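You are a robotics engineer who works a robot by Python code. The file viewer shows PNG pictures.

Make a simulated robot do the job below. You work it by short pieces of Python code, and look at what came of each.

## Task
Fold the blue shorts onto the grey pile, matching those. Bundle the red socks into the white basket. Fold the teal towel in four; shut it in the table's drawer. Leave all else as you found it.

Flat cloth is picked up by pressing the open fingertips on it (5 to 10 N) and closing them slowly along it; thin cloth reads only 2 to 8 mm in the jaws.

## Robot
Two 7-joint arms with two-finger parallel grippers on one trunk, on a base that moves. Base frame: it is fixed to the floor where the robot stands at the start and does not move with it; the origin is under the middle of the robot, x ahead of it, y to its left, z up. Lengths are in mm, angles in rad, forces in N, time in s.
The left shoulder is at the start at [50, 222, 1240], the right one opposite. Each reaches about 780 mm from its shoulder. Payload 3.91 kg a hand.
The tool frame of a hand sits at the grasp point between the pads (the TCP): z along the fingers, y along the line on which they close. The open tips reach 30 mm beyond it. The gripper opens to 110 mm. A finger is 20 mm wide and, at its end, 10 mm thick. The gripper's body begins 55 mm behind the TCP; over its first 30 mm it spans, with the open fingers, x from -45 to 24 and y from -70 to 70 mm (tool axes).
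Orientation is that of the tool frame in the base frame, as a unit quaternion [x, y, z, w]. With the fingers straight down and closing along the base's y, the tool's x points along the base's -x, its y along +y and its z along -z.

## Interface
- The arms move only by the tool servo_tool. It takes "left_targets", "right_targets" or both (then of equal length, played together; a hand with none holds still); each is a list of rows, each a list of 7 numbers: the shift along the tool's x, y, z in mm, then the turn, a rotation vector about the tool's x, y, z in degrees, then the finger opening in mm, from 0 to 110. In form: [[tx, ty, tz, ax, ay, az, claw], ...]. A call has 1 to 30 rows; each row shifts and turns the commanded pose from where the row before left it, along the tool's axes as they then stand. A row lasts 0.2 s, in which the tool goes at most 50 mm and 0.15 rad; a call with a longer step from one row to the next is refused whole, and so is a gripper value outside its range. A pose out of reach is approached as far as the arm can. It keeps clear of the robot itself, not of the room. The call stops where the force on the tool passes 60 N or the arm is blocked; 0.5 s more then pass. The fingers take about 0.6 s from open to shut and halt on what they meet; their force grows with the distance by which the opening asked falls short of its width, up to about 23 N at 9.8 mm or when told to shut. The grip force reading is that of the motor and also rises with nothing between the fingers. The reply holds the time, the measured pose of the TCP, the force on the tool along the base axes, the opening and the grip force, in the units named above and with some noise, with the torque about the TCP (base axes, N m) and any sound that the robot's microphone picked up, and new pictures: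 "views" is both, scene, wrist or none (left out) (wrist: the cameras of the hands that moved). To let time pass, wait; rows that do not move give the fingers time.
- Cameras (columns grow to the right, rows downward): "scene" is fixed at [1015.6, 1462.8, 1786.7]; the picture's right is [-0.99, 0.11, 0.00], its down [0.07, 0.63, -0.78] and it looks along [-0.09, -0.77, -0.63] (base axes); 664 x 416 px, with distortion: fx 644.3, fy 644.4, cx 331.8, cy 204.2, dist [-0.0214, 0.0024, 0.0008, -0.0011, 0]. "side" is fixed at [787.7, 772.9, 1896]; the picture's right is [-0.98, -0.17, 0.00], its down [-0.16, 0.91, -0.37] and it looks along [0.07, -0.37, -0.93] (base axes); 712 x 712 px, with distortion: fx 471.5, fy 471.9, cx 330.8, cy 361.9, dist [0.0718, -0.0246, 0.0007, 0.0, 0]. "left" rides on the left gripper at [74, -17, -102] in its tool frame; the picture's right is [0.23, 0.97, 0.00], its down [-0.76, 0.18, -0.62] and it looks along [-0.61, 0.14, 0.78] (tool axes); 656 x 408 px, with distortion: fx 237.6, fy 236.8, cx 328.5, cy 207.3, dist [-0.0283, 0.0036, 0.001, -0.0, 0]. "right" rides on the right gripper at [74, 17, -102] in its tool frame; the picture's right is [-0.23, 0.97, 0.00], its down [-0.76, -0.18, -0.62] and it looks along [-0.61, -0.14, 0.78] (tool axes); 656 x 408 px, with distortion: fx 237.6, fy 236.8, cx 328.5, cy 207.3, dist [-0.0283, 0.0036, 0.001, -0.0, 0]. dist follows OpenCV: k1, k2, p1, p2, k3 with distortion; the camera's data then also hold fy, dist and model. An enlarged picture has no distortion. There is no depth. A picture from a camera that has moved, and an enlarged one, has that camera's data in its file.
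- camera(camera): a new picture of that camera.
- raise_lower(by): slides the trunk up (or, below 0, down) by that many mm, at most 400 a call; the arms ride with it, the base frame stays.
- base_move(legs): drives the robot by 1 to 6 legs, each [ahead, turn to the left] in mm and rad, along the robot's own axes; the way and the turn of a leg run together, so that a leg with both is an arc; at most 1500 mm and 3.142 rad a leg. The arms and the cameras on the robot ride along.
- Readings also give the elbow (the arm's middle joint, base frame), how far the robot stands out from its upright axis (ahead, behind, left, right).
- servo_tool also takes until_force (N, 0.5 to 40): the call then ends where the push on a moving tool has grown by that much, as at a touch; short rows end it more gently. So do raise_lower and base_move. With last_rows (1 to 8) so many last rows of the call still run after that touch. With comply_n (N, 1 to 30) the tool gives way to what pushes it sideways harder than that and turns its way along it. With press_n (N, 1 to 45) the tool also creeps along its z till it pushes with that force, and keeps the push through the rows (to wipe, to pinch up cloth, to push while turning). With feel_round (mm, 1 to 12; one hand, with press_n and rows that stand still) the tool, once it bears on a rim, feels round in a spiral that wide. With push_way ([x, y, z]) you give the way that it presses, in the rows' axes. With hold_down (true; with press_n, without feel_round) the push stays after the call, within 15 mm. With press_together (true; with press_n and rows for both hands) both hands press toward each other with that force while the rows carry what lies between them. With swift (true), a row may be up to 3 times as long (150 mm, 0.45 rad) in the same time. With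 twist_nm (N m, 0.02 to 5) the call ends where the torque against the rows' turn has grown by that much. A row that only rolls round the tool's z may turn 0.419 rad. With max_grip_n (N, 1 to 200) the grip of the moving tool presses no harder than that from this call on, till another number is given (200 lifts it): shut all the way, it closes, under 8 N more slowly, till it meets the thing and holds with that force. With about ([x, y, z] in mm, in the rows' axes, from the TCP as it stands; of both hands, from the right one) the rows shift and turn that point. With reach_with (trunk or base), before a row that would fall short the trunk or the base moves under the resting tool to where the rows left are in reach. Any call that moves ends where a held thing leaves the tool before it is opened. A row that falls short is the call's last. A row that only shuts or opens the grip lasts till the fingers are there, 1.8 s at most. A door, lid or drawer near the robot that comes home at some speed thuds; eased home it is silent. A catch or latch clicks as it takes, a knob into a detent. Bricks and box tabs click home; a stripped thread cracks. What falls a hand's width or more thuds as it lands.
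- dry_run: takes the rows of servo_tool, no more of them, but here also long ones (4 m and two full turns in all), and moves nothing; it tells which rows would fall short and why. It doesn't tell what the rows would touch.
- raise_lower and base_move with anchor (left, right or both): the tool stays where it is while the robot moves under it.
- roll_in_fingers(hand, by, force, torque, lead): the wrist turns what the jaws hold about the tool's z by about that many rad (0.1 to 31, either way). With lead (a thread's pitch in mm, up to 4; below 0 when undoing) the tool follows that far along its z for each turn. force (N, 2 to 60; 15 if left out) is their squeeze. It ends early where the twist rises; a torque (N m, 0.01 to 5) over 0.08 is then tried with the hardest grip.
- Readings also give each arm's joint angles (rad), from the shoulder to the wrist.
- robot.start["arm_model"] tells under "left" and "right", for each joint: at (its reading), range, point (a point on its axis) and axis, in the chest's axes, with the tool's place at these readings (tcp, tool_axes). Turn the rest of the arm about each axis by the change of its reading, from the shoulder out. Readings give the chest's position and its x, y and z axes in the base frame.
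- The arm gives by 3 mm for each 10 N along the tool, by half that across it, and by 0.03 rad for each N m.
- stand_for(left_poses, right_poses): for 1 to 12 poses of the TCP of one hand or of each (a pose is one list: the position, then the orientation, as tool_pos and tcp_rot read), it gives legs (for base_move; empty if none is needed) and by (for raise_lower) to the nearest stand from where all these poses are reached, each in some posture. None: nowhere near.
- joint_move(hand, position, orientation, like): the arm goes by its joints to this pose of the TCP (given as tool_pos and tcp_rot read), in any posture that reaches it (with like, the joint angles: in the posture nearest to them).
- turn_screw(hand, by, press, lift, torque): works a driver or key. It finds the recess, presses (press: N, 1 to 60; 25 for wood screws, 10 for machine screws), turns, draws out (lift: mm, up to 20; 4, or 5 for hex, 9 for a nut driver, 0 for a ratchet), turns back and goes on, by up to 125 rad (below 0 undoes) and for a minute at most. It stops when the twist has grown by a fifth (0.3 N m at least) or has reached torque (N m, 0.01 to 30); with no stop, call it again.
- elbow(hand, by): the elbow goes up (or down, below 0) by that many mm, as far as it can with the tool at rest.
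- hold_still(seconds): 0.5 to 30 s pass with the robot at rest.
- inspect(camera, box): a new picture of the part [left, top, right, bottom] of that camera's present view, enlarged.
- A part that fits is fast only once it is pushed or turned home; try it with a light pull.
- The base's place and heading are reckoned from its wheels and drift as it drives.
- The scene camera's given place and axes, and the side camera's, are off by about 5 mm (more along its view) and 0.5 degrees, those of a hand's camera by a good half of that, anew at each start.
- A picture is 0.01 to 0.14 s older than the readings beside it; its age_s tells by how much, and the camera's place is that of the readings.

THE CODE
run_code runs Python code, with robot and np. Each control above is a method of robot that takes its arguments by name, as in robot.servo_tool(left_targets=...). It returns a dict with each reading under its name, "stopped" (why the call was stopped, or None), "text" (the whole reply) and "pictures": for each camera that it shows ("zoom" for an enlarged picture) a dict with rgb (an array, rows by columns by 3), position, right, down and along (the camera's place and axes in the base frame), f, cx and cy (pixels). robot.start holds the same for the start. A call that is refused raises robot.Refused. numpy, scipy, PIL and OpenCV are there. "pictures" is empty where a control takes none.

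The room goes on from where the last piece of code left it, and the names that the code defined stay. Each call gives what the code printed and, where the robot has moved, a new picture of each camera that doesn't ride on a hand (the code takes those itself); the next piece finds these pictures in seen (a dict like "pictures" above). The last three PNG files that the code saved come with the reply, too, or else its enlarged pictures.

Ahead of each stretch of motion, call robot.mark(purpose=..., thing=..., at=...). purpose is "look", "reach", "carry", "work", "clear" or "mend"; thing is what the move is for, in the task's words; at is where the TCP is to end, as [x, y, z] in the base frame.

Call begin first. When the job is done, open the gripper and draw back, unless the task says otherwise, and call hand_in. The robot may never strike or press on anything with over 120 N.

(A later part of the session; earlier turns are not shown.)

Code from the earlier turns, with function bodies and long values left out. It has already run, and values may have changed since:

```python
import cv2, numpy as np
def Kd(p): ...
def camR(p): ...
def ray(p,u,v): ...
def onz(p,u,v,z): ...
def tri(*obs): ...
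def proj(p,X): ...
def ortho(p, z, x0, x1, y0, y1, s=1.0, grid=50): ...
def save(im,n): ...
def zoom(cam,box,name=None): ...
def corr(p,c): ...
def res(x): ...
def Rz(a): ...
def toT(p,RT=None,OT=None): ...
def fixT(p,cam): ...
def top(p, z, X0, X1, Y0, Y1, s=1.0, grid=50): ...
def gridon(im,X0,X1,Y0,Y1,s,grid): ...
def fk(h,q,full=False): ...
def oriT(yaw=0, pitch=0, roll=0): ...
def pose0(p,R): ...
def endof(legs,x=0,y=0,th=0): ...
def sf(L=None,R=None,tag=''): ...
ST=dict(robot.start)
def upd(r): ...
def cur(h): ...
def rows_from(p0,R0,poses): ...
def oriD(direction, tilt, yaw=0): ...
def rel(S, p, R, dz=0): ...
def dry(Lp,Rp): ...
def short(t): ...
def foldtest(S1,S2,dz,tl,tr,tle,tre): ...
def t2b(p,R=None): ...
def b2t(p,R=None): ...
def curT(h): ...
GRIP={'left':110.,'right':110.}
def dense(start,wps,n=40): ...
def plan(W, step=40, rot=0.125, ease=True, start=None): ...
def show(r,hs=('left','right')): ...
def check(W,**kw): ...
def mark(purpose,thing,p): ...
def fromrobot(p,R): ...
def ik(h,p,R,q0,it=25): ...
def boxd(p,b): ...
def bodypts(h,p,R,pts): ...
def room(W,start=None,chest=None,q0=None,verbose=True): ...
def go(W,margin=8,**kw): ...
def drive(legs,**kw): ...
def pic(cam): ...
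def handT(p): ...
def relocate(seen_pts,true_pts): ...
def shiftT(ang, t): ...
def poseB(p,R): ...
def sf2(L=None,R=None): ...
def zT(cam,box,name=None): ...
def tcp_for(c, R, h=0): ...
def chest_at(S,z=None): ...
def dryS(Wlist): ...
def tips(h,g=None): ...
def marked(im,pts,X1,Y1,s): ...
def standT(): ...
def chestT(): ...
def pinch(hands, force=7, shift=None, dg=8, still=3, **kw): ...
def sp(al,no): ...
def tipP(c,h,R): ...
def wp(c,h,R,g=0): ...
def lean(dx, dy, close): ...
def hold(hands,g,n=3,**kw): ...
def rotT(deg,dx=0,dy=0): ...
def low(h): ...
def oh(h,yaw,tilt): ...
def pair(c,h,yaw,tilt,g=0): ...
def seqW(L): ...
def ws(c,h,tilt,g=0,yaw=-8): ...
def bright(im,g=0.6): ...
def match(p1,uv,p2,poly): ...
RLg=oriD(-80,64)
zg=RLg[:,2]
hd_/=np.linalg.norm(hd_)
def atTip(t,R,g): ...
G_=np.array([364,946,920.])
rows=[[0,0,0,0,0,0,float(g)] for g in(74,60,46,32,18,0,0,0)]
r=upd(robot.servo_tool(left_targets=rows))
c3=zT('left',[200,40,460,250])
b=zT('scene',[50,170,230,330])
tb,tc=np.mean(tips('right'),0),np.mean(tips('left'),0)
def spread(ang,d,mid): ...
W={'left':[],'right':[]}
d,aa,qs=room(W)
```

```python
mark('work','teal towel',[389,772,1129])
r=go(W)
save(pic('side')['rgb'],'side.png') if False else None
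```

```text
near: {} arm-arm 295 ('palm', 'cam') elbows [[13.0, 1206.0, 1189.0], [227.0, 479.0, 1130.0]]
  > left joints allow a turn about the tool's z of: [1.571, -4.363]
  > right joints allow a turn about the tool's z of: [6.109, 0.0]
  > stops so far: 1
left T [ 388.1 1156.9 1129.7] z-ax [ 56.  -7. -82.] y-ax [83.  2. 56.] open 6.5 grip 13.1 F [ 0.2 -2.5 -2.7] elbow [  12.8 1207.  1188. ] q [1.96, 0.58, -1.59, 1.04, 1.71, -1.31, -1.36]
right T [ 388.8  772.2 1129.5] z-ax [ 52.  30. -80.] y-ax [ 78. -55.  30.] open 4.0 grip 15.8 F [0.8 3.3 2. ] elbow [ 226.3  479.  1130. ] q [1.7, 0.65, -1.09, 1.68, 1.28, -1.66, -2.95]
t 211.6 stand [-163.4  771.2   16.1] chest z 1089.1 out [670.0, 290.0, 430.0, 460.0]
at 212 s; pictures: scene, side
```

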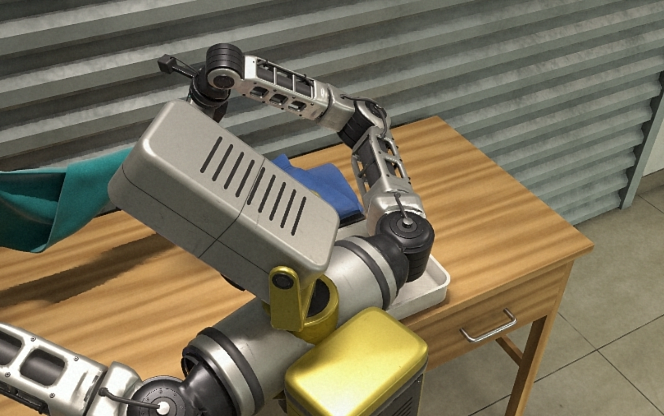

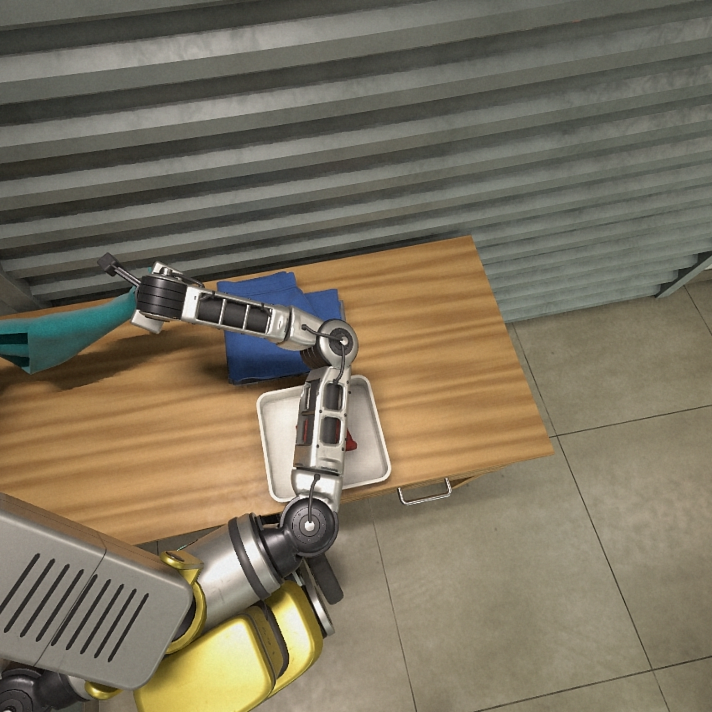

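```python
pl=pic('left'); pr=pic('right')
import PIL.Image as I
def up(im,s=2): return np.array(I.fromarray(im).resize((int(im.shape[1]*s),int(im.shape[0]*s)),I.LANCZOS))
save(up(bright(pl['rgb'],0.7),1.6),'l.png'); save(up(bright(pr['rgb'],0.7),1.6),'r.png')
z1=zT('scene',[0,120,220,300]); z2=zT('side',[0,230,220,420])
a=z1['rgb'];b=z2['rgb']
print(a.shape,b.shape)
hh=max(a.shape[0],b.shape[0])
im=np.zeros((hh,a.shape[1]+b.shape[1],3),np.uint8); im[:a.shape[0],:a.shape[1]]=a; im[:b.shape[0],a.shape[1]:]=b
save(bright(im,0.7),'z.png')
```

```text
(415, 664, 3) (712, 712, 3)
at 214 s; pictures: l.png.png, r.png.png, z.png.png
```

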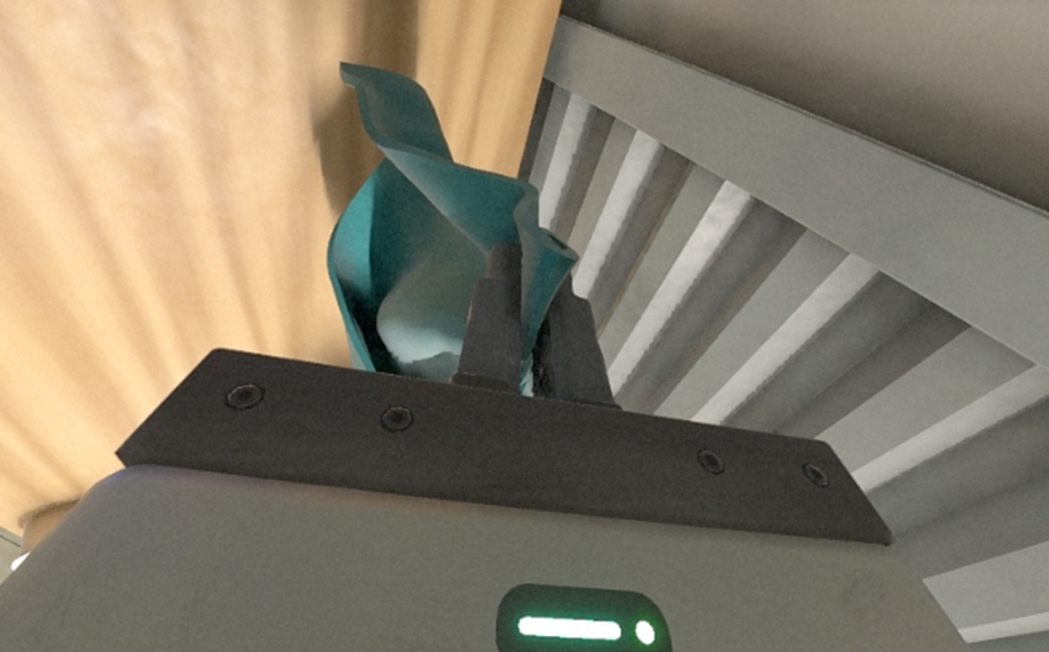

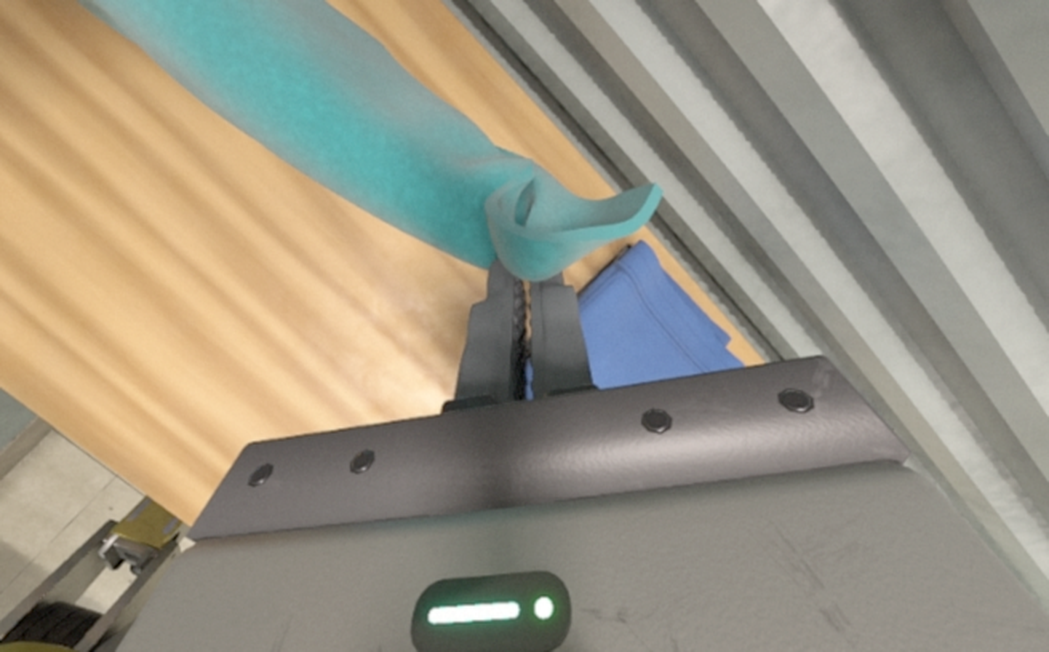

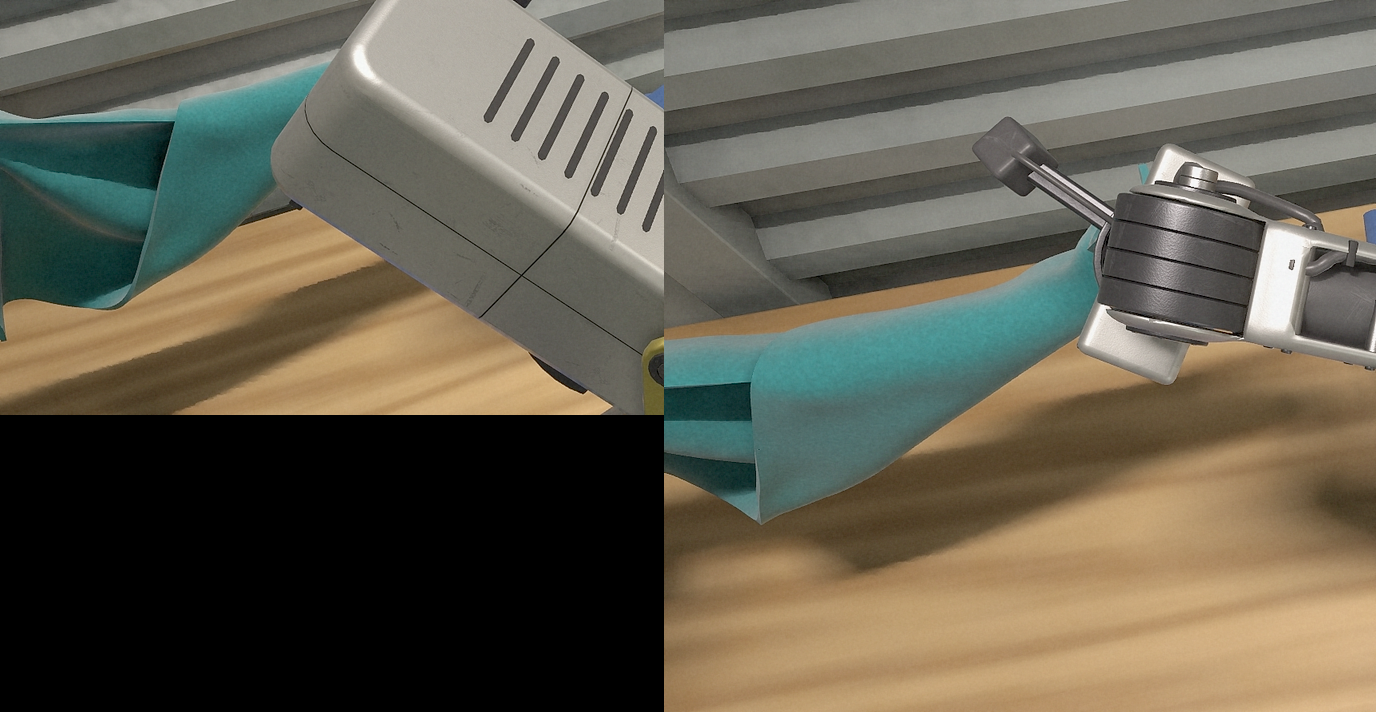

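```python
z1=zT('scene',[0,140,140,260]); z2=zT('side',[0,270,150,400])
save(bright(z1['rgb'],0.6),'z1'); save(bright(z2['rgb'],0.6),'z2')
z3=zT('left',[180,20,400,260])
save(bright(z3['rgb'],0.6),'z3')
print(z1['position'],z2['position'],z3['position'])
```

```text
[-661.8 1015.9 1786.7] [-103.4  549.7 1897.1] [ 317.2 1238.2 1199.7]
at 214 s; pictures: z1.png, z2.png, z3.png
```

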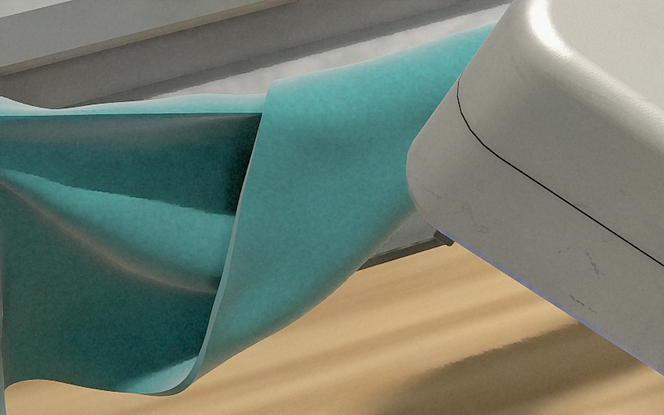

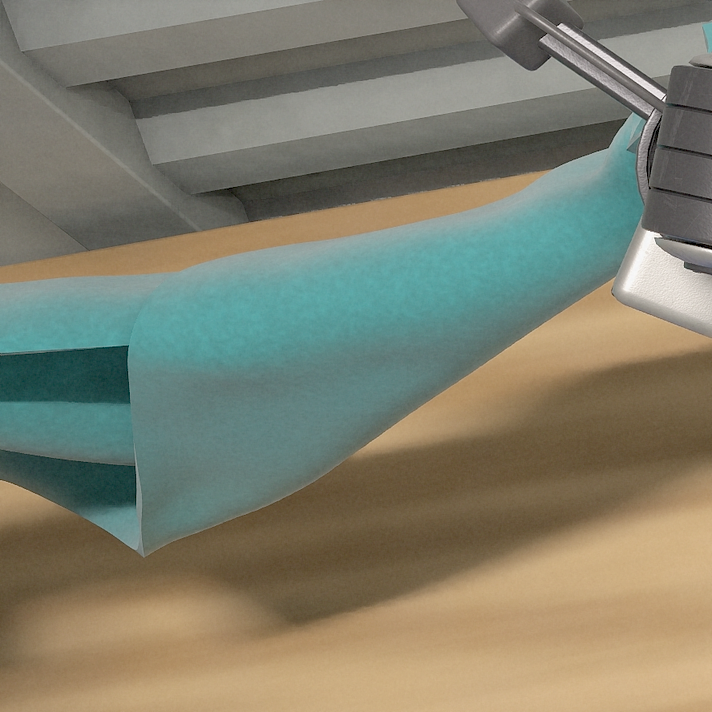

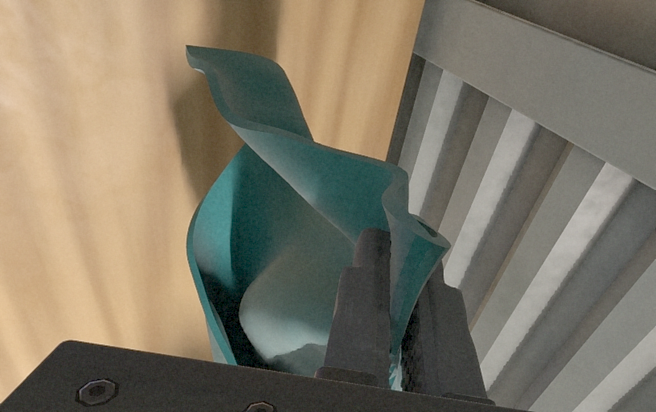

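```python
import types
from scipy.spatial.transform import Rotation as Rot
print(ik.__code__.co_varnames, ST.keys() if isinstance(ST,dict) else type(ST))
pR,RR=curT('right'); pL,RL=curT('left')
def rot(ax,deg): return Rot.from_rotvec(np.radians(deg)*np.array(ax,float)/np.linalg.norm(ax)).as_matrix()
for X,z in ((480,1100),(500,1150),(500,1050)):
  for th in (50,70,90):
    for yaw in (0,25,45):
        Ws={'left':[],'right':[]}
        for s in (0.5,1):
            Rr=rot([0,0,1],yaw*s)@rot([0,-1,0],th*s)@RR
            Rl=rot([0,0,1],-10*s)@rot([0,-1,0],min(th,60)*s)@RL
            x=405+(X-405)*s; zz=1105+(z-1105)*s
            Ws['right'].append(atTip([x,781,zz],Rr,0)); Ws['left'].append(atTip([x,1155,zz],Rl,0))
        o=room(Ws,verbose=False)
        print(X,z,th,yaw,np.round(Rr[:,2],2),o if X==480 and th==50 and yaw==0 else '', check(Ws) if False else '')
        break
    break
  break
```

```text
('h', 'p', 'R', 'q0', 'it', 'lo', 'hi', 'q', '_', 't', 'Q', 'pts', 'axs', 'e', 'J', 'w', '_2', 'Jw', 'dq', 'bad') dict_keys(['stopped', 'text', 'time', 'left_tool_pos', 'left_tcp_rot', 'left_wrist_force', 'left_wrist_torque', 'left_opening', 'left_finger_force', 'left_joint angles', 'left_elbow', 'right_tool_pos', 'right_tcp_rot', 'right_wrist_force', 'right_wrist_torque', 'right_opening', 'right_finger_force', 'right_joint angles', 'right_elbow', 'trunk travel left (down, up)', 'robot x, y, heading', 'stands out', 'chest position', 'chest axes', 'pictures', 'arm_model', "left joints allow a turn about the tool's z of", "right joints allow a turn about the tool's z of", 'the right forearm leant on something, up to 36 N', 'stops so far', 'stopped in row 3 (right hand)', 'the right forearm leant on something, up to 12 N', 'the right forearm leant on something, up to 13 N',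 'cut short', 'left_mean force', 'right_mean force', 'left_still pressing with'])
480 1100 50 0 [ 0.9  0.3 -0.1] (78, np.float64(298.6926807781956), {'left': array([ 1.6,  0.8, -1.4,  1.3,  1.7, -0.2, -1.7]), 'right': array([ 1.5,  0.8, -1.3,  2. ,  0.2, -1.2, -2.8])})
at 214 s; pictures: none, as the robot has not moved
```

```python
for X,z in ((490,1100),(520,1100),(500,1170)):
  for th in (60,80,100):
    for yaw in (0,25,45):
        Ws={'left':[],'right':[]}
        for s in (0.33,0.66,1):
            Rr=rot([0,0,1],yaw*s)@rot([0,-1,0],th*s)@RR
            Rl=rot([0,0,1],-0*s)@rot([0,-1,0],min(th,60)*s)@RL
            x=405+(X-405)*s; zz=1105+(z-1105)*s
            Ws['right'].append(atTip([x,781,zz],Rr,0)); Ws['left'].append(atTip([x,1155,zz],Rl,0))
        o=room(Ws,verbose=False)
        print(X,z,th,yaw,np.round(Rr[:,2],2),o[0],round(o[1]),o[2]['right'],o[2]['left'], check(Ws))
```

```text
490 1100 60 0 [0.9 0.3 0.1] 78 296 [ 1.4  0.8 -1.3  1.9 -0.1 -1.1 -2.7] [ 1.3  0.7 -1.2  1.4  0.2 -0.3 -0.4] (10, 'every row is in reach')
490 1100 60 25 [0.7 0.7 0.1] 78 299 [ 1.4  1.  -1.3  1.8  0.1 -0.4 -2.7] [ 1.3  0.7 -1.2  1.4  0.2 -0.3 -0.4] (11, 'every row is in reach')
490 1100 60 45 [0.5 0.9 0.1] 78 301 [ 1.7  1.  -1.7  1.6  0.4  0.3 -2.9] [ 1.3  0.7 -1.2  1.4  0.2 -0.3 -0.4] (12, 'right hand would fall short: row 4 (row 4: joint 7 at its end (1 is at the shoulder); short by 5.0 mm and 0.07 rad; another posture of the arm reaches the last pose)')
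490 1100 80 0 [0.9 0.3 0.4] 78 292 [ 1.3  0.8 -1.4  1.8 -0.7 -1.  -2.4] [ 1.3  0.7 -1.2  1.4  0.2 -0.3 -0.5] (13, 'every row is in reach')
490 1100 80 25 [0.7 0.6 0.4] 33 298 [ 0.7  0.7 -0.6  1.7 -0.9 -0.1 -2.4] [ 1.3  0.7 -1.2  1.4  0.2 -0.3 -0.5] (13, 'every row is in reach')
490 1100 80 45 [0.4 0.8 0.4] 52 300 [ 0.9  0.8 -0.7  1.5 -0.2  0.4 -2.9] [ 1.3  0.7 -1.2  1.4  0.2 -0.3 -0.5] (14, 'every row is in reach')
490 1100 100 0 [0.7 0.3 0.7] 60 292 [ 1.2  0.7 -1.5  1.6 -1.2 -1.1 -2.1] [ 1.3  0.7 -1.1  1.4  0.2 -0.3 -0.5] (15, 'every row is in reach')
490 1100 100 25 [0.5 0.6 0.7] 30 298 [ 0.8  0.7 -0.9  1.5 -2.1 -0.6 -1.2] [ 1.3  0.7 -1.1  1.4  0.2 -0.3 -0.5] (16, 'every row is in reach')
490 1100 100 45 [0.3 0.7 0.7] 3 300 [ 0.7  0.3 -0.1  1.2 -0.6  0.9 -3. ] [ 1.3  0.7 -1.1  1.4  0.2 -0.3 -0.5] (17, 'every row is in reach')
520 1100 60 0 [0.9 0.3 0.1] 89 296 [ 1.4  0.8 -1.3  1.8 -0.1 -1.  -2.7] [ 1.3  0.6 -1.2  1.2  0.3 -0.2 -0.6] (10, 'every row is in reach')
520 1100 60 25 [0.7 0.7 0.1] 89 299 [ 1.4  1.  -1.4  1.7  0.1 -0.3 -2.7] [ 1.3  0.6 -1.2  1.2  0.3 -0.2 -0.6] (11, 'every row is in reach')
520 1100 60 45 [0.5 0.9 0.1] 89 301 [ 1.7  0.9 -1.8  1.4  0.5  0.4 -3. ] [ 1.3  0.6 -1.2  1.2  0.3 -0.2 -0.6] (12, 'right hand would fall short: row 3, 4, 5 (row 3: joint 7 at its end (1 is at the shoulder); short by 4.0 mm and 0.052 rad; another posture of the arm reaches the last pose)')
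520 1100 80 0 [0.9 0.3 0.4] 89 292 [ 1.2  0.7 -1.3  1.7 -0.7 -0.9 -2.4] [ 1.3  0.6 -1.2  1.2  0.3 -0.2 -0.6] (13, 'every row is in reach')
520 1100 80 25 [0.7 0.6 0.4] 43 298 [ 0.8  0.6 -0.6  1.6 -0.9 -0.  -2.4] [ 1.3  0.6 -1.2  1.2  0.3 -0.2 -0.6] (13, 'every row is in reach')
520 1100 80 45 [0.4 0.8 0.4] 71 300 [ 1.   0.7 -0.8  1.3 -0.1  0.5 -2.9] [ 1.3  0.6 -1.2  1.2  0.3 -0.2 -0.6] (14, 'every row is in reach')
520 1100 100 0 [0.7 0.3 0.7] 60 292 [ 1.2  0.7 -1.4  1.5 -1.3 -1.  -2. ] [ 1.3  0.6 -1.2  1.2  0.3 -0.2 -0.6] (15, 'every row is in reach')
520 1100 100 25 [0.5 0.6 0.7] -8 298 [ 0.7 -0.2  0.5  1.3 -1.4  0.9 -2.9] [ 1.3  0.6 -1.2  1.2  0.3 -0.2 -0.6] (16, 'every row is in reach')
520 1100 100 45 [0.3 0.7 0.7] 16 300 [ 0.8  0.2  0.   1.  -0.8  1.  -3. ] [ 1.3  0.6 -1.1  1.2  0.3 -0.2 -0.6] (17, 'every row is in reach')
500 1170 60 0 [0.9 0.3 0.1] 87 296 [ 1.5  0.8 -1.3  1.9  0.1 -1.1 -2.8] [ 1.6  0.7 -1.3  1.3  0.5 -0.3 -0.6] (10, 'every row is in reach')
500 1170 60 25 [0.7 0.7 0.1] 87 299 [ 1.7  1.  -1.6  1.8  0.3 -0.3 -2.8] [ 1.6  0.7 -1.3  1.3  0.5 -0.3 -0.6] (11, 'every row is in reach')
500 1170 60 45 [0.5 0.9 0.1] 87 301 [ 2.1  0.9 -2.2  1.5  0.8  0.4 -3. ] [ 1.6  0.7 -1.3  1.3  0.5 -0.3 -0.6] (12, 'right hand would fall short: row 3, 4, 5, 6, 7, 8 (row 3: joint 7 at its end (1 is at the shoulder); short by 7.0 mm and 0.105 rad; another posture of the arm reaches the last pose)')
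500 1170 80 0 [0.9 0.3 0.4] 87 292 [ 1.4  0.8 -1.3  1.8 -0.5 -1.  -2.6] [ 1.5  0.7 -1.3  1.3  0.5 -0.3 -0.6] (13, 'every row is in reach')
500 1170 80 25 [0.7 0.6 0.4] 87 298 [ 1.1  0.8 -0.9  1.7 -0.5 -0.2 -2.5] [ 1.5  0.7 -1.3  1.3  0.5 -0.3 -0.6] (13, 'every row is in reach')
500 1170 80 45 [0.4 0.8 0.4] 87 300 [ 1.2  0.9 -0.9  1.5  0.1  0.4 -2.9] [ 1.5  0.7 -1.3  1.3  0.5 -0.3 -0.6] (14, 'every row is in reach')
500 1170 100 0 [0.7 0.3 0.7] 87 292 [ 1.3  0.7 -1.4  1.6 -1.1 -1.  -2.2] [ 1.5  0.7 -1.3  1.3  0.5 -0.3 -0.6] (15, 'every row is in reach')
500 1170 100 25 [0.5 0.6 0.7] -17 298 [ 0.7  0.1  0.1  1.5 -1.2  0.5 -2.7] [ 1.5  0.7 -1.3  1.3  0.5 -0.3 -0.6] (16, 'every row is in reach')
500 1170 100 45 [0.3 0.7 0.7] 39 300 [ 0.8  0.4 -0.3  1.3 -0.5  0.7 -2.9] [ 1.5  0.7 -1.3  1.3  0.5 -0.3 -0.6] (17, 'every row is in reach')
at 214 s; pictures: scene, side
```

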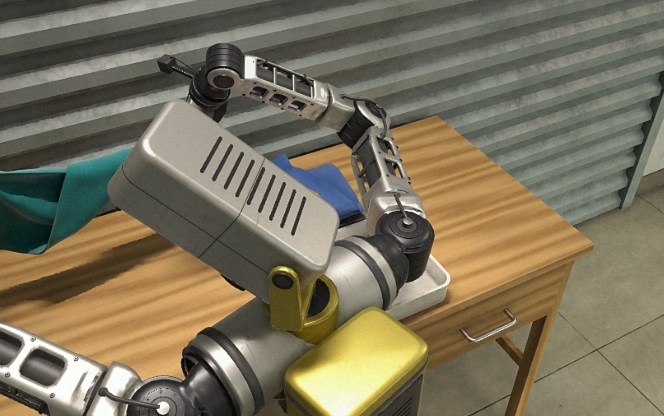

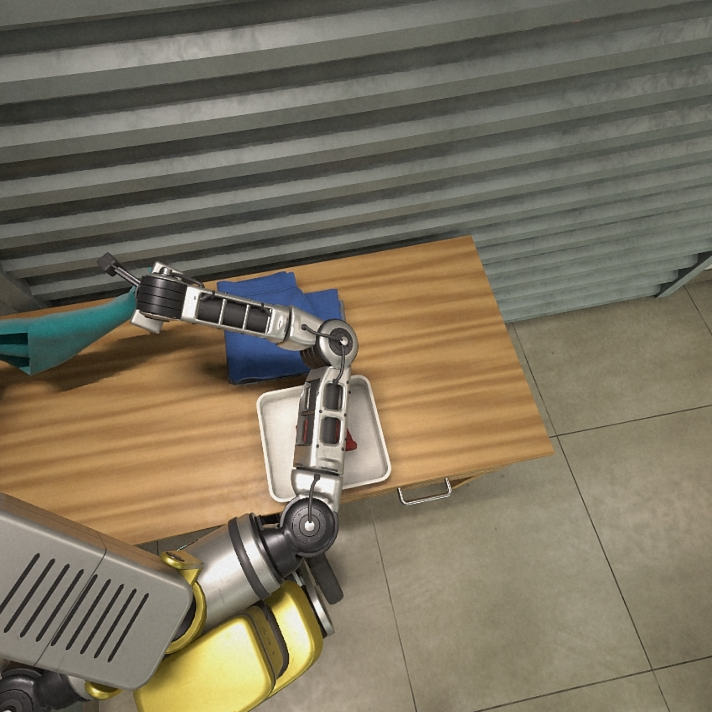

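```python
Ws={'left':[],'right':[]}
for s in (0.33,0.66,1):
    Rr=rot([0,-1,0],85*s)@RR
    Rl=rot([0,-1,0],38*s)@RL
    x=405+(515-405)*s; zz=1105+(1115-1105)*s
    Ws['right'].append(atTip([x,783,zz],Rr,0)); Ws['left'].append(atTip([x,1155,zz],Rl,0))
mark('work','teal towel',Ws['right'][-1][0])
r=go(Ws,rot=0.145)
pl=pic('left'); pr=pic('right')
save(up(bright(pl['rgb'],0.7),1.5),'l'); save(up(bright(pr['rgb'],0.7),1.5),'r')
```

```text
near: {} arm-arm 290 ('palm', 'cam') elbows [[24.0, 1214.0, 1135.0], [211.0, 454.0, 1018.0]]
  > left joints allow a turn about the tool's z of: [1.745, -5.411]
  > right joints allow a turn about the tool's z of: [6.283, -1.222]
  > stops so far: 1
left T [ 487.3 1157.4 1123.4] z-ax [ 95.  -7. -30.] y-ax [30.  1. 95.] open 6.2 grip 14.0 F [-0.  -1.6 -2.2] elbow [  24.6 1213.4 1134. ] q [1.74, 0.6, -1.57, 1.09, 1.36, -0.48, -1.23]
right T [ 489.4  774.4 1101.7] z-ax [84. 30. 45.] y-ax [-23. -55.  80.] open 4.0 grip 15.9 F [1.6 2.6 2.3] elbow [ 211.8  453.4 1022. ] q [1.26, 0.74, -1.39, 1.7, -0.81, -0.96, -2.33]
t 216.9 stand [-163.5  771.2   16.1] chest z 1089.8 out [770.0, 290.0, 430.0, 480.0]
at 217 s; pictures: scene, side, l.png, r.png
```

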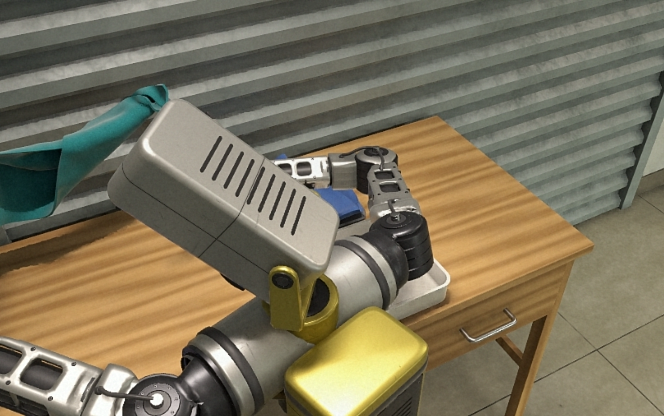

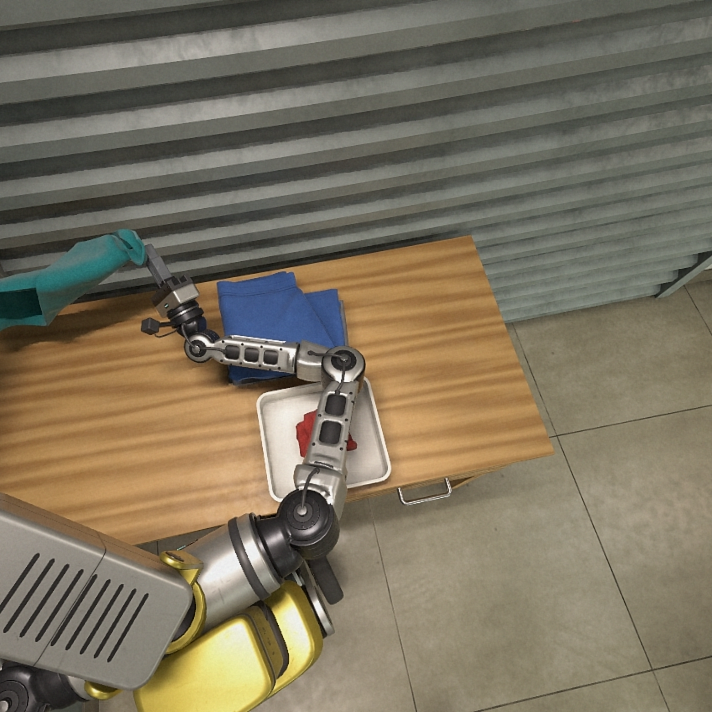

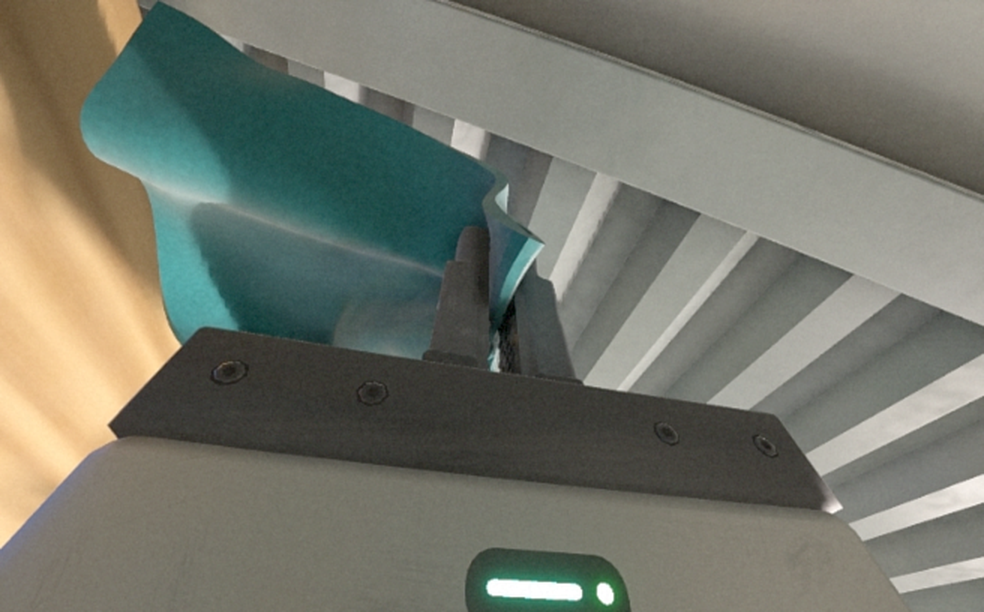

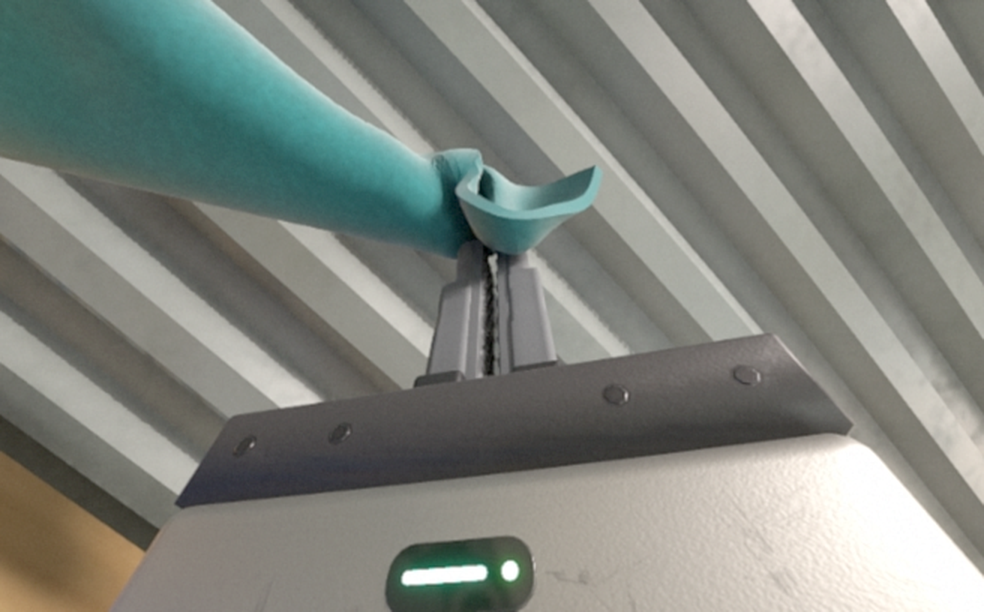

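```python
z1=zT('scene',[0,75,200,235]); z2=zT('side',[0,205,160,345])
save(bright(z1['rgb'],0.6),'z1'); save(bright(z2['rgb'],0.6),'z2')
```

```text
at 218 s; pictures: z1.png, z2.png
```

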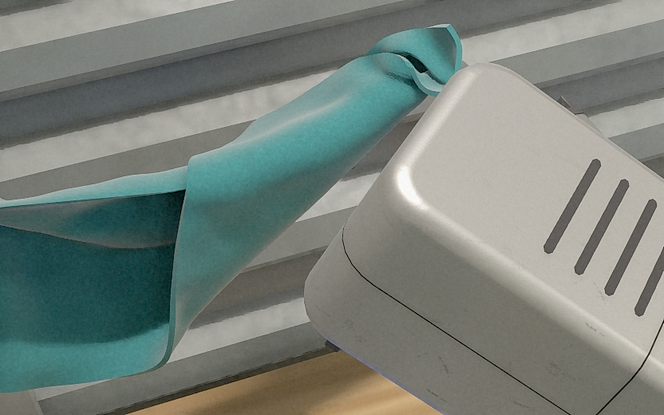

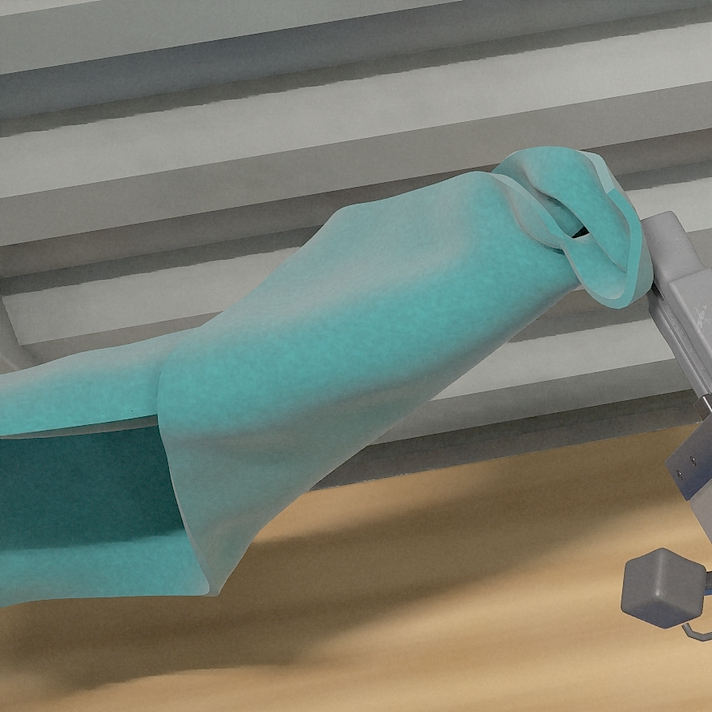

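```python
def rmin(a,b):
    a=np.array(a,float)/np.linalg.norm(a); b=np.array(b,float)/np.linalg.norm(b)
    c=np.cross(a,b); s=np.linalg.norm(c)
    return np.eye(3) if s<1e-9 else Rot.from_rotvec(c/s*np.arctan2(s,a@b)).as_matrix()
def slerp(R0,R1,s): return Rot.from_rotvec(Rot.from_matrix(R1@R0.T).as_rotvec()*s).as_matrix()@R0
pR1,RR1=curT('right'); pL1,RL1=curT('left')
tR1=tips('right').mean(0); tL1=tips('left').mean(0); print(tR1,tL1,np.linalg.norm(tL1-tR1))
a=np.array([-0.2,0.27,0.94]); a/=np.linalg.norm(a)
tR2=np.array([505,850,1060.]); D=366
for phi in (20,40):
  for thr in (45,60):
    Rm=rmin([0,1,0],a)
    RRe=rot(a,phi)@slerp(np.eye(3),Rm,0.85)@rot([0,-1,0],thr)@RR
    RLe=slerp(np.eye(3),Rm,0.6)@RL1
    Ws={'left':[],'right':[]}
    for s in (0.33,0.66,1):
        ax=slerp(np.eye(3),Rm,s)@np.array([0,1,0.])
        t=tR1+(tR2-tR1)*s
        Ws['right'].append(atTip(t,slerp(RR1,RRe,s),0)); Ws['left'].append(atTip(t+ax*D,slerp(RL1,RLe,s),0))
    o=room(Ws,verbose=False)
    print(phi,thr,np.round(RRe[:,2],2),np.round(RRe[:,0],2),np.round(RLe[:,2],2),np.round(RLe[:,0],2),np.round(t+ax*D),o[0],round(o[1]),o[2]['right'],o[2]['left'], check(Ws))
```

```text
Traceback (most recent call last):
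  File "code95", line 7, in <module>
    tR1=tips('right').mean(0); tL1=tips('left').mean(0); print(tR1,tL1,np.linalg.norm(tL1-tR1))
        ^^^^^^^^^^^^^^^^^^
AttributeError: 'list' object has no attribute 'mean'
at 218 s; pictures: none, as the robot has not moved
```

```python
def tip(h): return np.mean(np.array(tips(h)),0)
tR1=tip('right'); tL1=tip('left'); print(tR1,tL1,np.linalg.norm(tL1-tR1))
a=np.array([-0.2,0.27,0.94]); a/=np.linalg.norm(a)
tR2=np.array([505,850,1060.]); D=366
def tiltW(phi,thr):
    Rm=rmin([0,1,0],a)
    RRe=rot(a,phi)@slerp(np.eye(3),Rm,0.85)@rot([0,-1,0],thr)@RR
    RLe=slerp(np.eye(3),Rm,0.6)@RL1
    Ws={'left':[],'right':[]}
    for s in (0.33,0.66,1):
        ax=slerp(np.eye(3),Rm,s)@np.array([0,1,0.])
        t=tR1+(tR2-tR1)*s
        Ws['right'].append(atTip(t,slerp(RR1,RRe,s),0)); Ws['left'].append(atTip(t+ax*D,slerp(RL1,RLe,s),0))
    return Ws,RRe,RLe,t+ax*D
for phi in (20,40):
  for thr in (45,60):
    Ws,RRe,RLe,tl=tiltW(phi,thr)
    o=room(Ws,verbose=False)
    print(phi,thr,np.round(RRe[:,2],2),np.round(RRe[:,0],2),np.round(RLe[:,2],2),np.round(RLe[:,0],2),np.round(tl),o[0],round(o[1]),o[2]['right'],o[2]['left'], check(Ws))
```

```text
[ 514.6  783.4 1115.2] [ 515.8 1155.2 1114.4] 371.84378149256185
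20 45 [0.7 0.7 0.1] [-0.  -0.2  1. ] [ 0.9  0.3 -0.2] [-0.1  0.7  0.7] [ 432.  949. 1405.] 89 300 [ 1.1  0.7 -1.1  1.6 -0.4 -0.2 -1.5] [ 2.4 -0.  -1.7  0.8  1.2 -1.2 -1.4] (13, 'every row is in reach')
20 60 [0.8 0.6 0.3] [-0.2 -0.2  1. ] [ 0.9  0.3 -0.2] [-0.1  0.7  0.7] [ 432.  949. 1405.] 68 299 [ 1.   0.6 -1.1  1.6 -0.8 -0.5 -1.3] [ 2.4 -0.  -1.7  0.8  1.2 -1.2 -1.4] (12, 'every row is in reach')
40 45 [0.4 0.9 0.1] [ 0.1 -0.1  1. ] [ 0.9  0.3 -0.2] [-0.1  0.7  0.7] [ 432.  949. 1405.] 97 301 [ 1.4  0.8 -1.5  1.4  0.1  0.3 -1.7] [ 2.4 -0.  -1.7  0.8  1.2 -1.2 -1.4] (15, 'every row is in reach')
40 60 [0.6 0.8 0.2] [-0.  -0.2  1. ] [ 0.9  0.3 -0.2] [-0.1  0.7  0.7] [ 432.  949. 1405.] 84 300 [ 1.   0.7 -1.   1.5 -0.4  0.  -1.5] [ 2.4 -0.  -1.7  0.8  1.2 -1.2 -1.4] (14, 'every row is in reach')
at 218 s; pictures: scene, side
```

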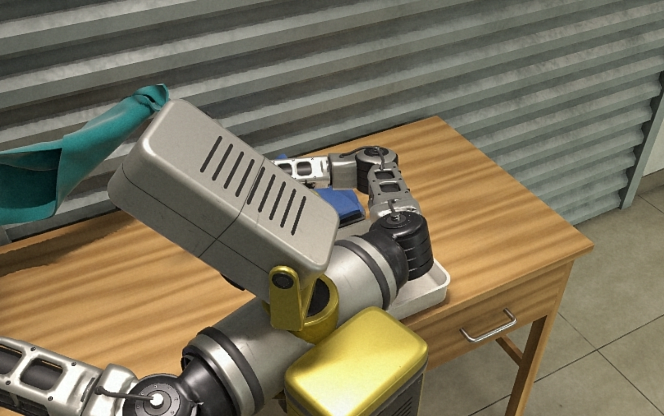

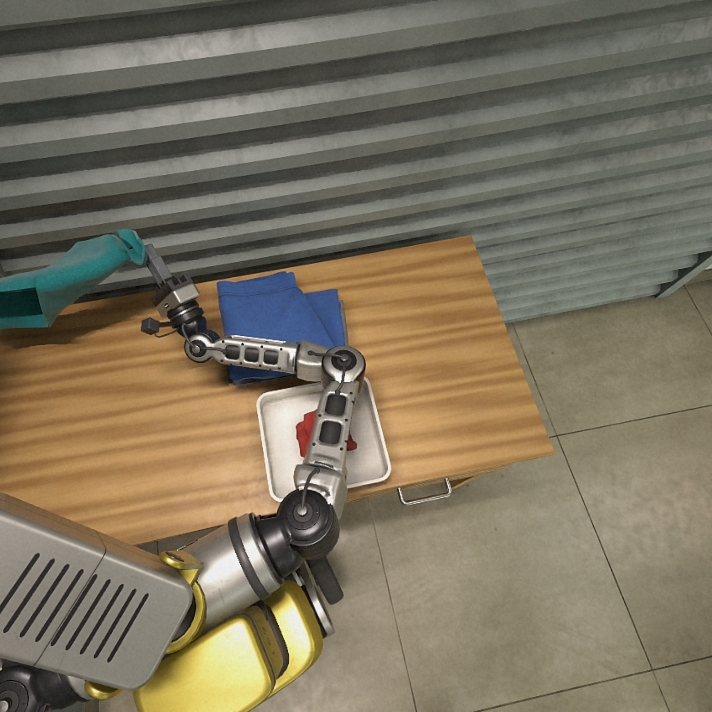

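```python
Ws,RRe,RLe,tl=tiltW(18,58)
mark('mend','teal towel',Ws['left'][-1][0])
r=go(Ws,step=45,rot=0.14)
pl=pic('left'); pr=pic('right')
save(up(bright(pl['rgb'],0.7),1.5),'l'); save(up(bright(pr['rgb'],0.7),1.5),'r')
```

```text
near: {} arm-arm 298 ('palm', 'cam') elbows [[24.0, 1031.0, 1308.0], [198.0, 473.0, 965.0]]
  > left joints allow a turn about the tool's z of: [1.571, -4.538]
  > right joints allow a turn about the tool's z of: [5.061, -2.618]
  > stops so far: 1
left T [ 405.5  940.2 1412.1] z-ax [ 93.  30. -22.] y-ax [ 36. -60.  72.] open 6.2 grip 13.3 F [ 2.6 -1.6 -3. ] elbow [  25.7 1027.  1307. ] q [2.4, -0.03, -1.65, 0.78, 1.21, -1.18, -1.4]
right T [ 481.8  832.1 1051.3] z-ax [78. 56. 27.] y-ax [ 59. -80.  -6.] open 4.0 grip 16.3 F [1.3 1.6 2.9] elbow [196.8 473.7 961. ] q [0.99, 0.64, -1.06, 1.66, -0.72, -0.51, -1.36]
t 221.1 stand [-163.5  771.2   16.1] chest z 1089.3 out [670.0, 290.0, 290.0, 460.0]
at 221 s; pictures: scene, side, l.png, r.png
```

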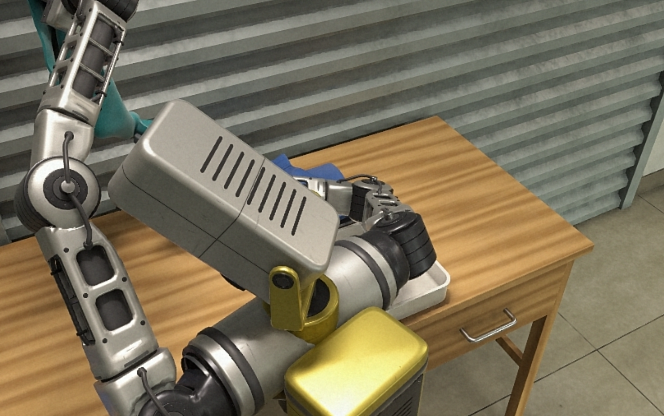

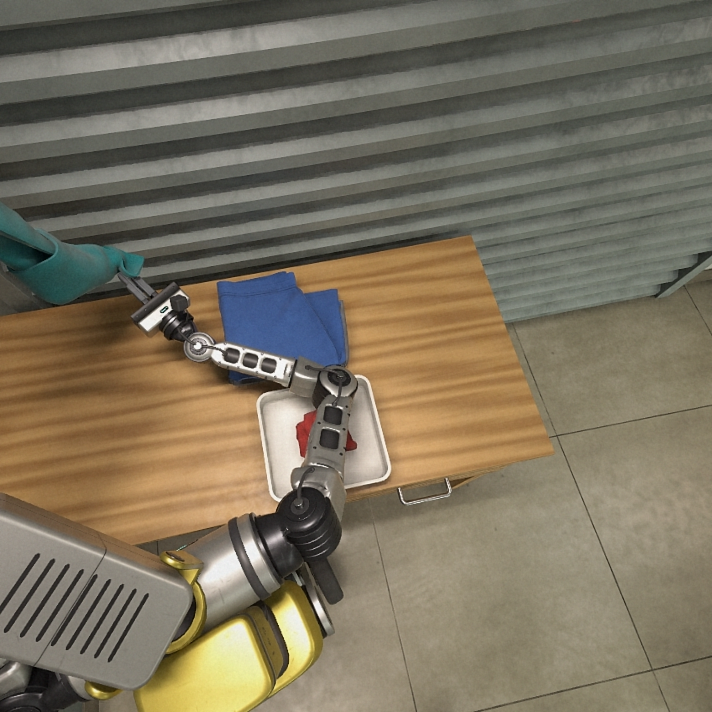

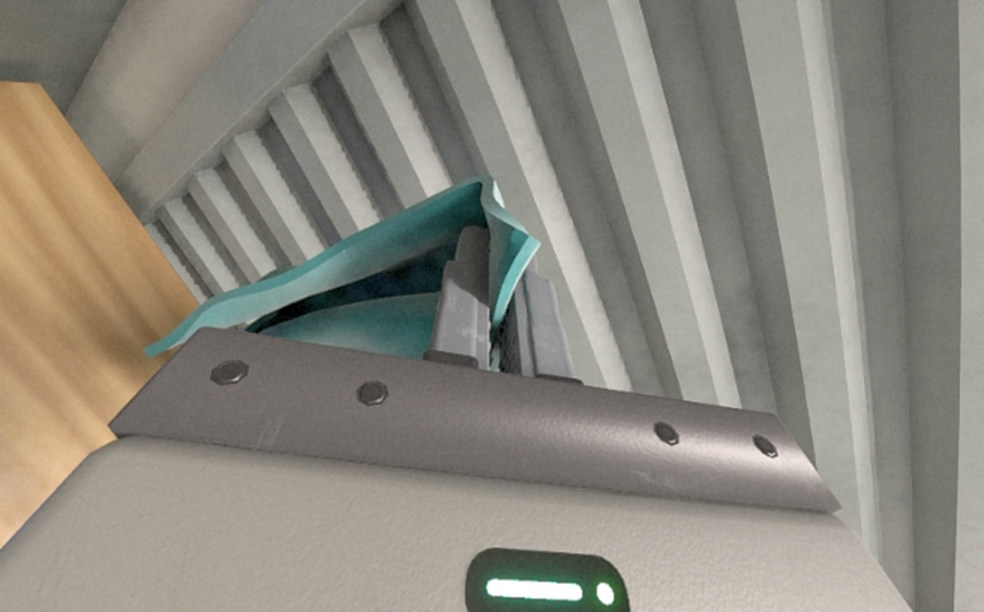

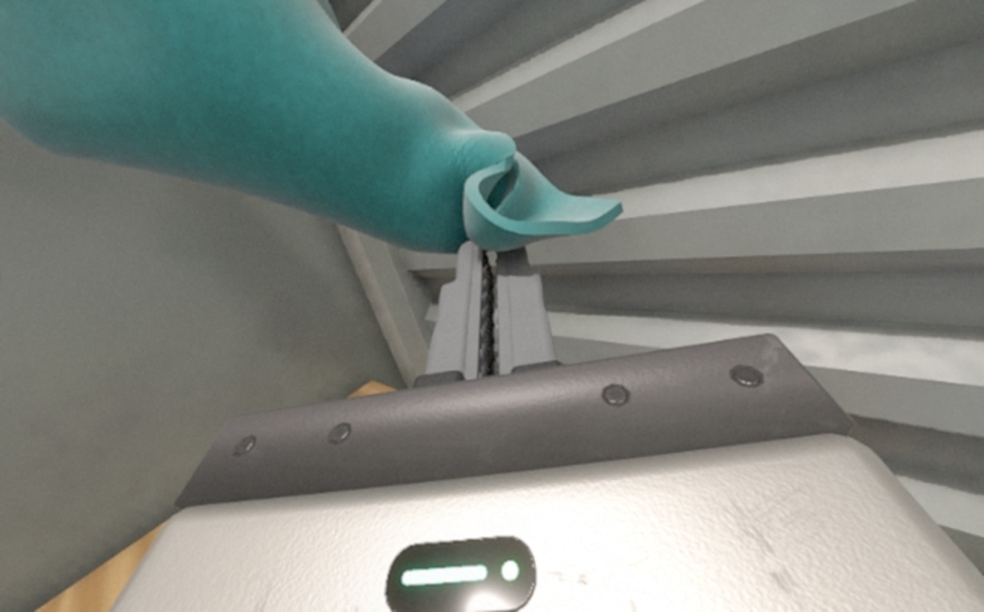

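```python
z2=zT('side',[0,180,160,340]); z1=zT('scene',[0,0,200,160])
save(bright(z1['rgb'],0.6),'z1'); save(bright(z2['rgb'],0.6),'z2')
z3=zT('right',[200,20,460,200]); save(bright(z3['rgb'],0.7),'z3')
```

```text
at 222 s; pictures: z1.png, z2.png, z3.png
```

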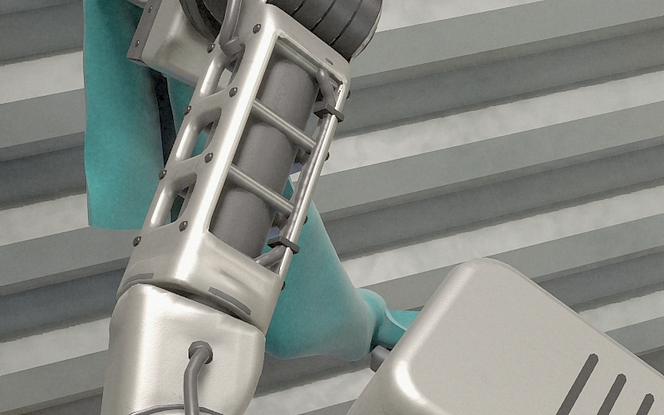

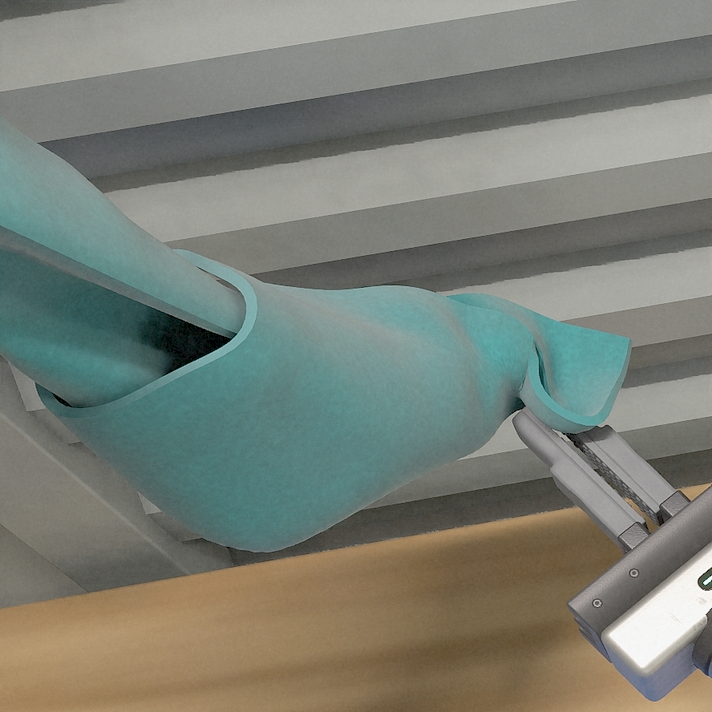

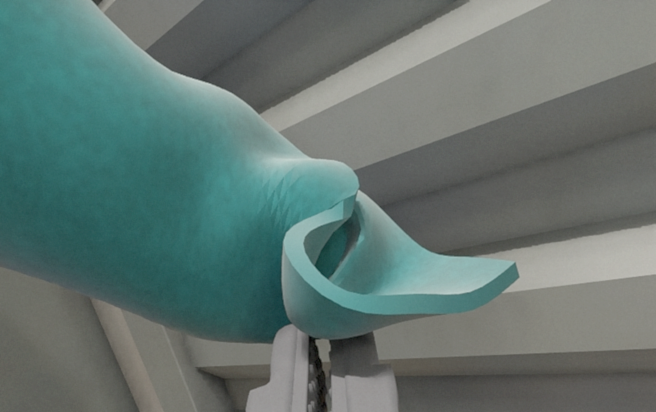

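```python
p,R=curT('right')
Wr={'right':[(p-R[:,2]*4,R,45),(p-R[:,2]*70+np.array([0,-10,0]),R,70)]}
mark('mend','teal towel',Wr['right'][-1][0])
r=go(Wr,step=30)
robot.hold_still(seconds=1.0)
pl=pic('left'); pr=pic('right')
save(up(bright(pl['rgb'],0.7),1.5),'l'); save(up(bright(pr['rgb'],0.7),1.5),'r')
z2=zT('side',[0,160,200,360]);save(bright(z2['rgb'],0.6),'z2')
```

```text
near: {('right', 'bR'): (47, 'elbow')} arm-arm 316 ('hand', 'cam') elbows [[25.0, 1027.0, 1307.0], [161.0, 414.0, 955.0]]
  > right joints allow a turn about the tool's z of: [4.887, -2.443]
  > stops so far: 1
right T [ 426.7  782.5 1033. ] z-ax [78. 57. 27.] y-ax [ 60. -80.  -6.] open 70.1 grip 0.0 F [-0.2  1.8  1.8] elbow [161.8 411.8 959. ] q [0.85, 0.85, -1.04, 1.94, -0.78, -0.6, -1.29]
t 223.6 stand [-163.5  771.2   16.1] chest z 1089.7 out [630.0, 290.0, 290.0, 510.0]
at 225 s; pictures: scene, side, l.png, r.png, z2.png
```

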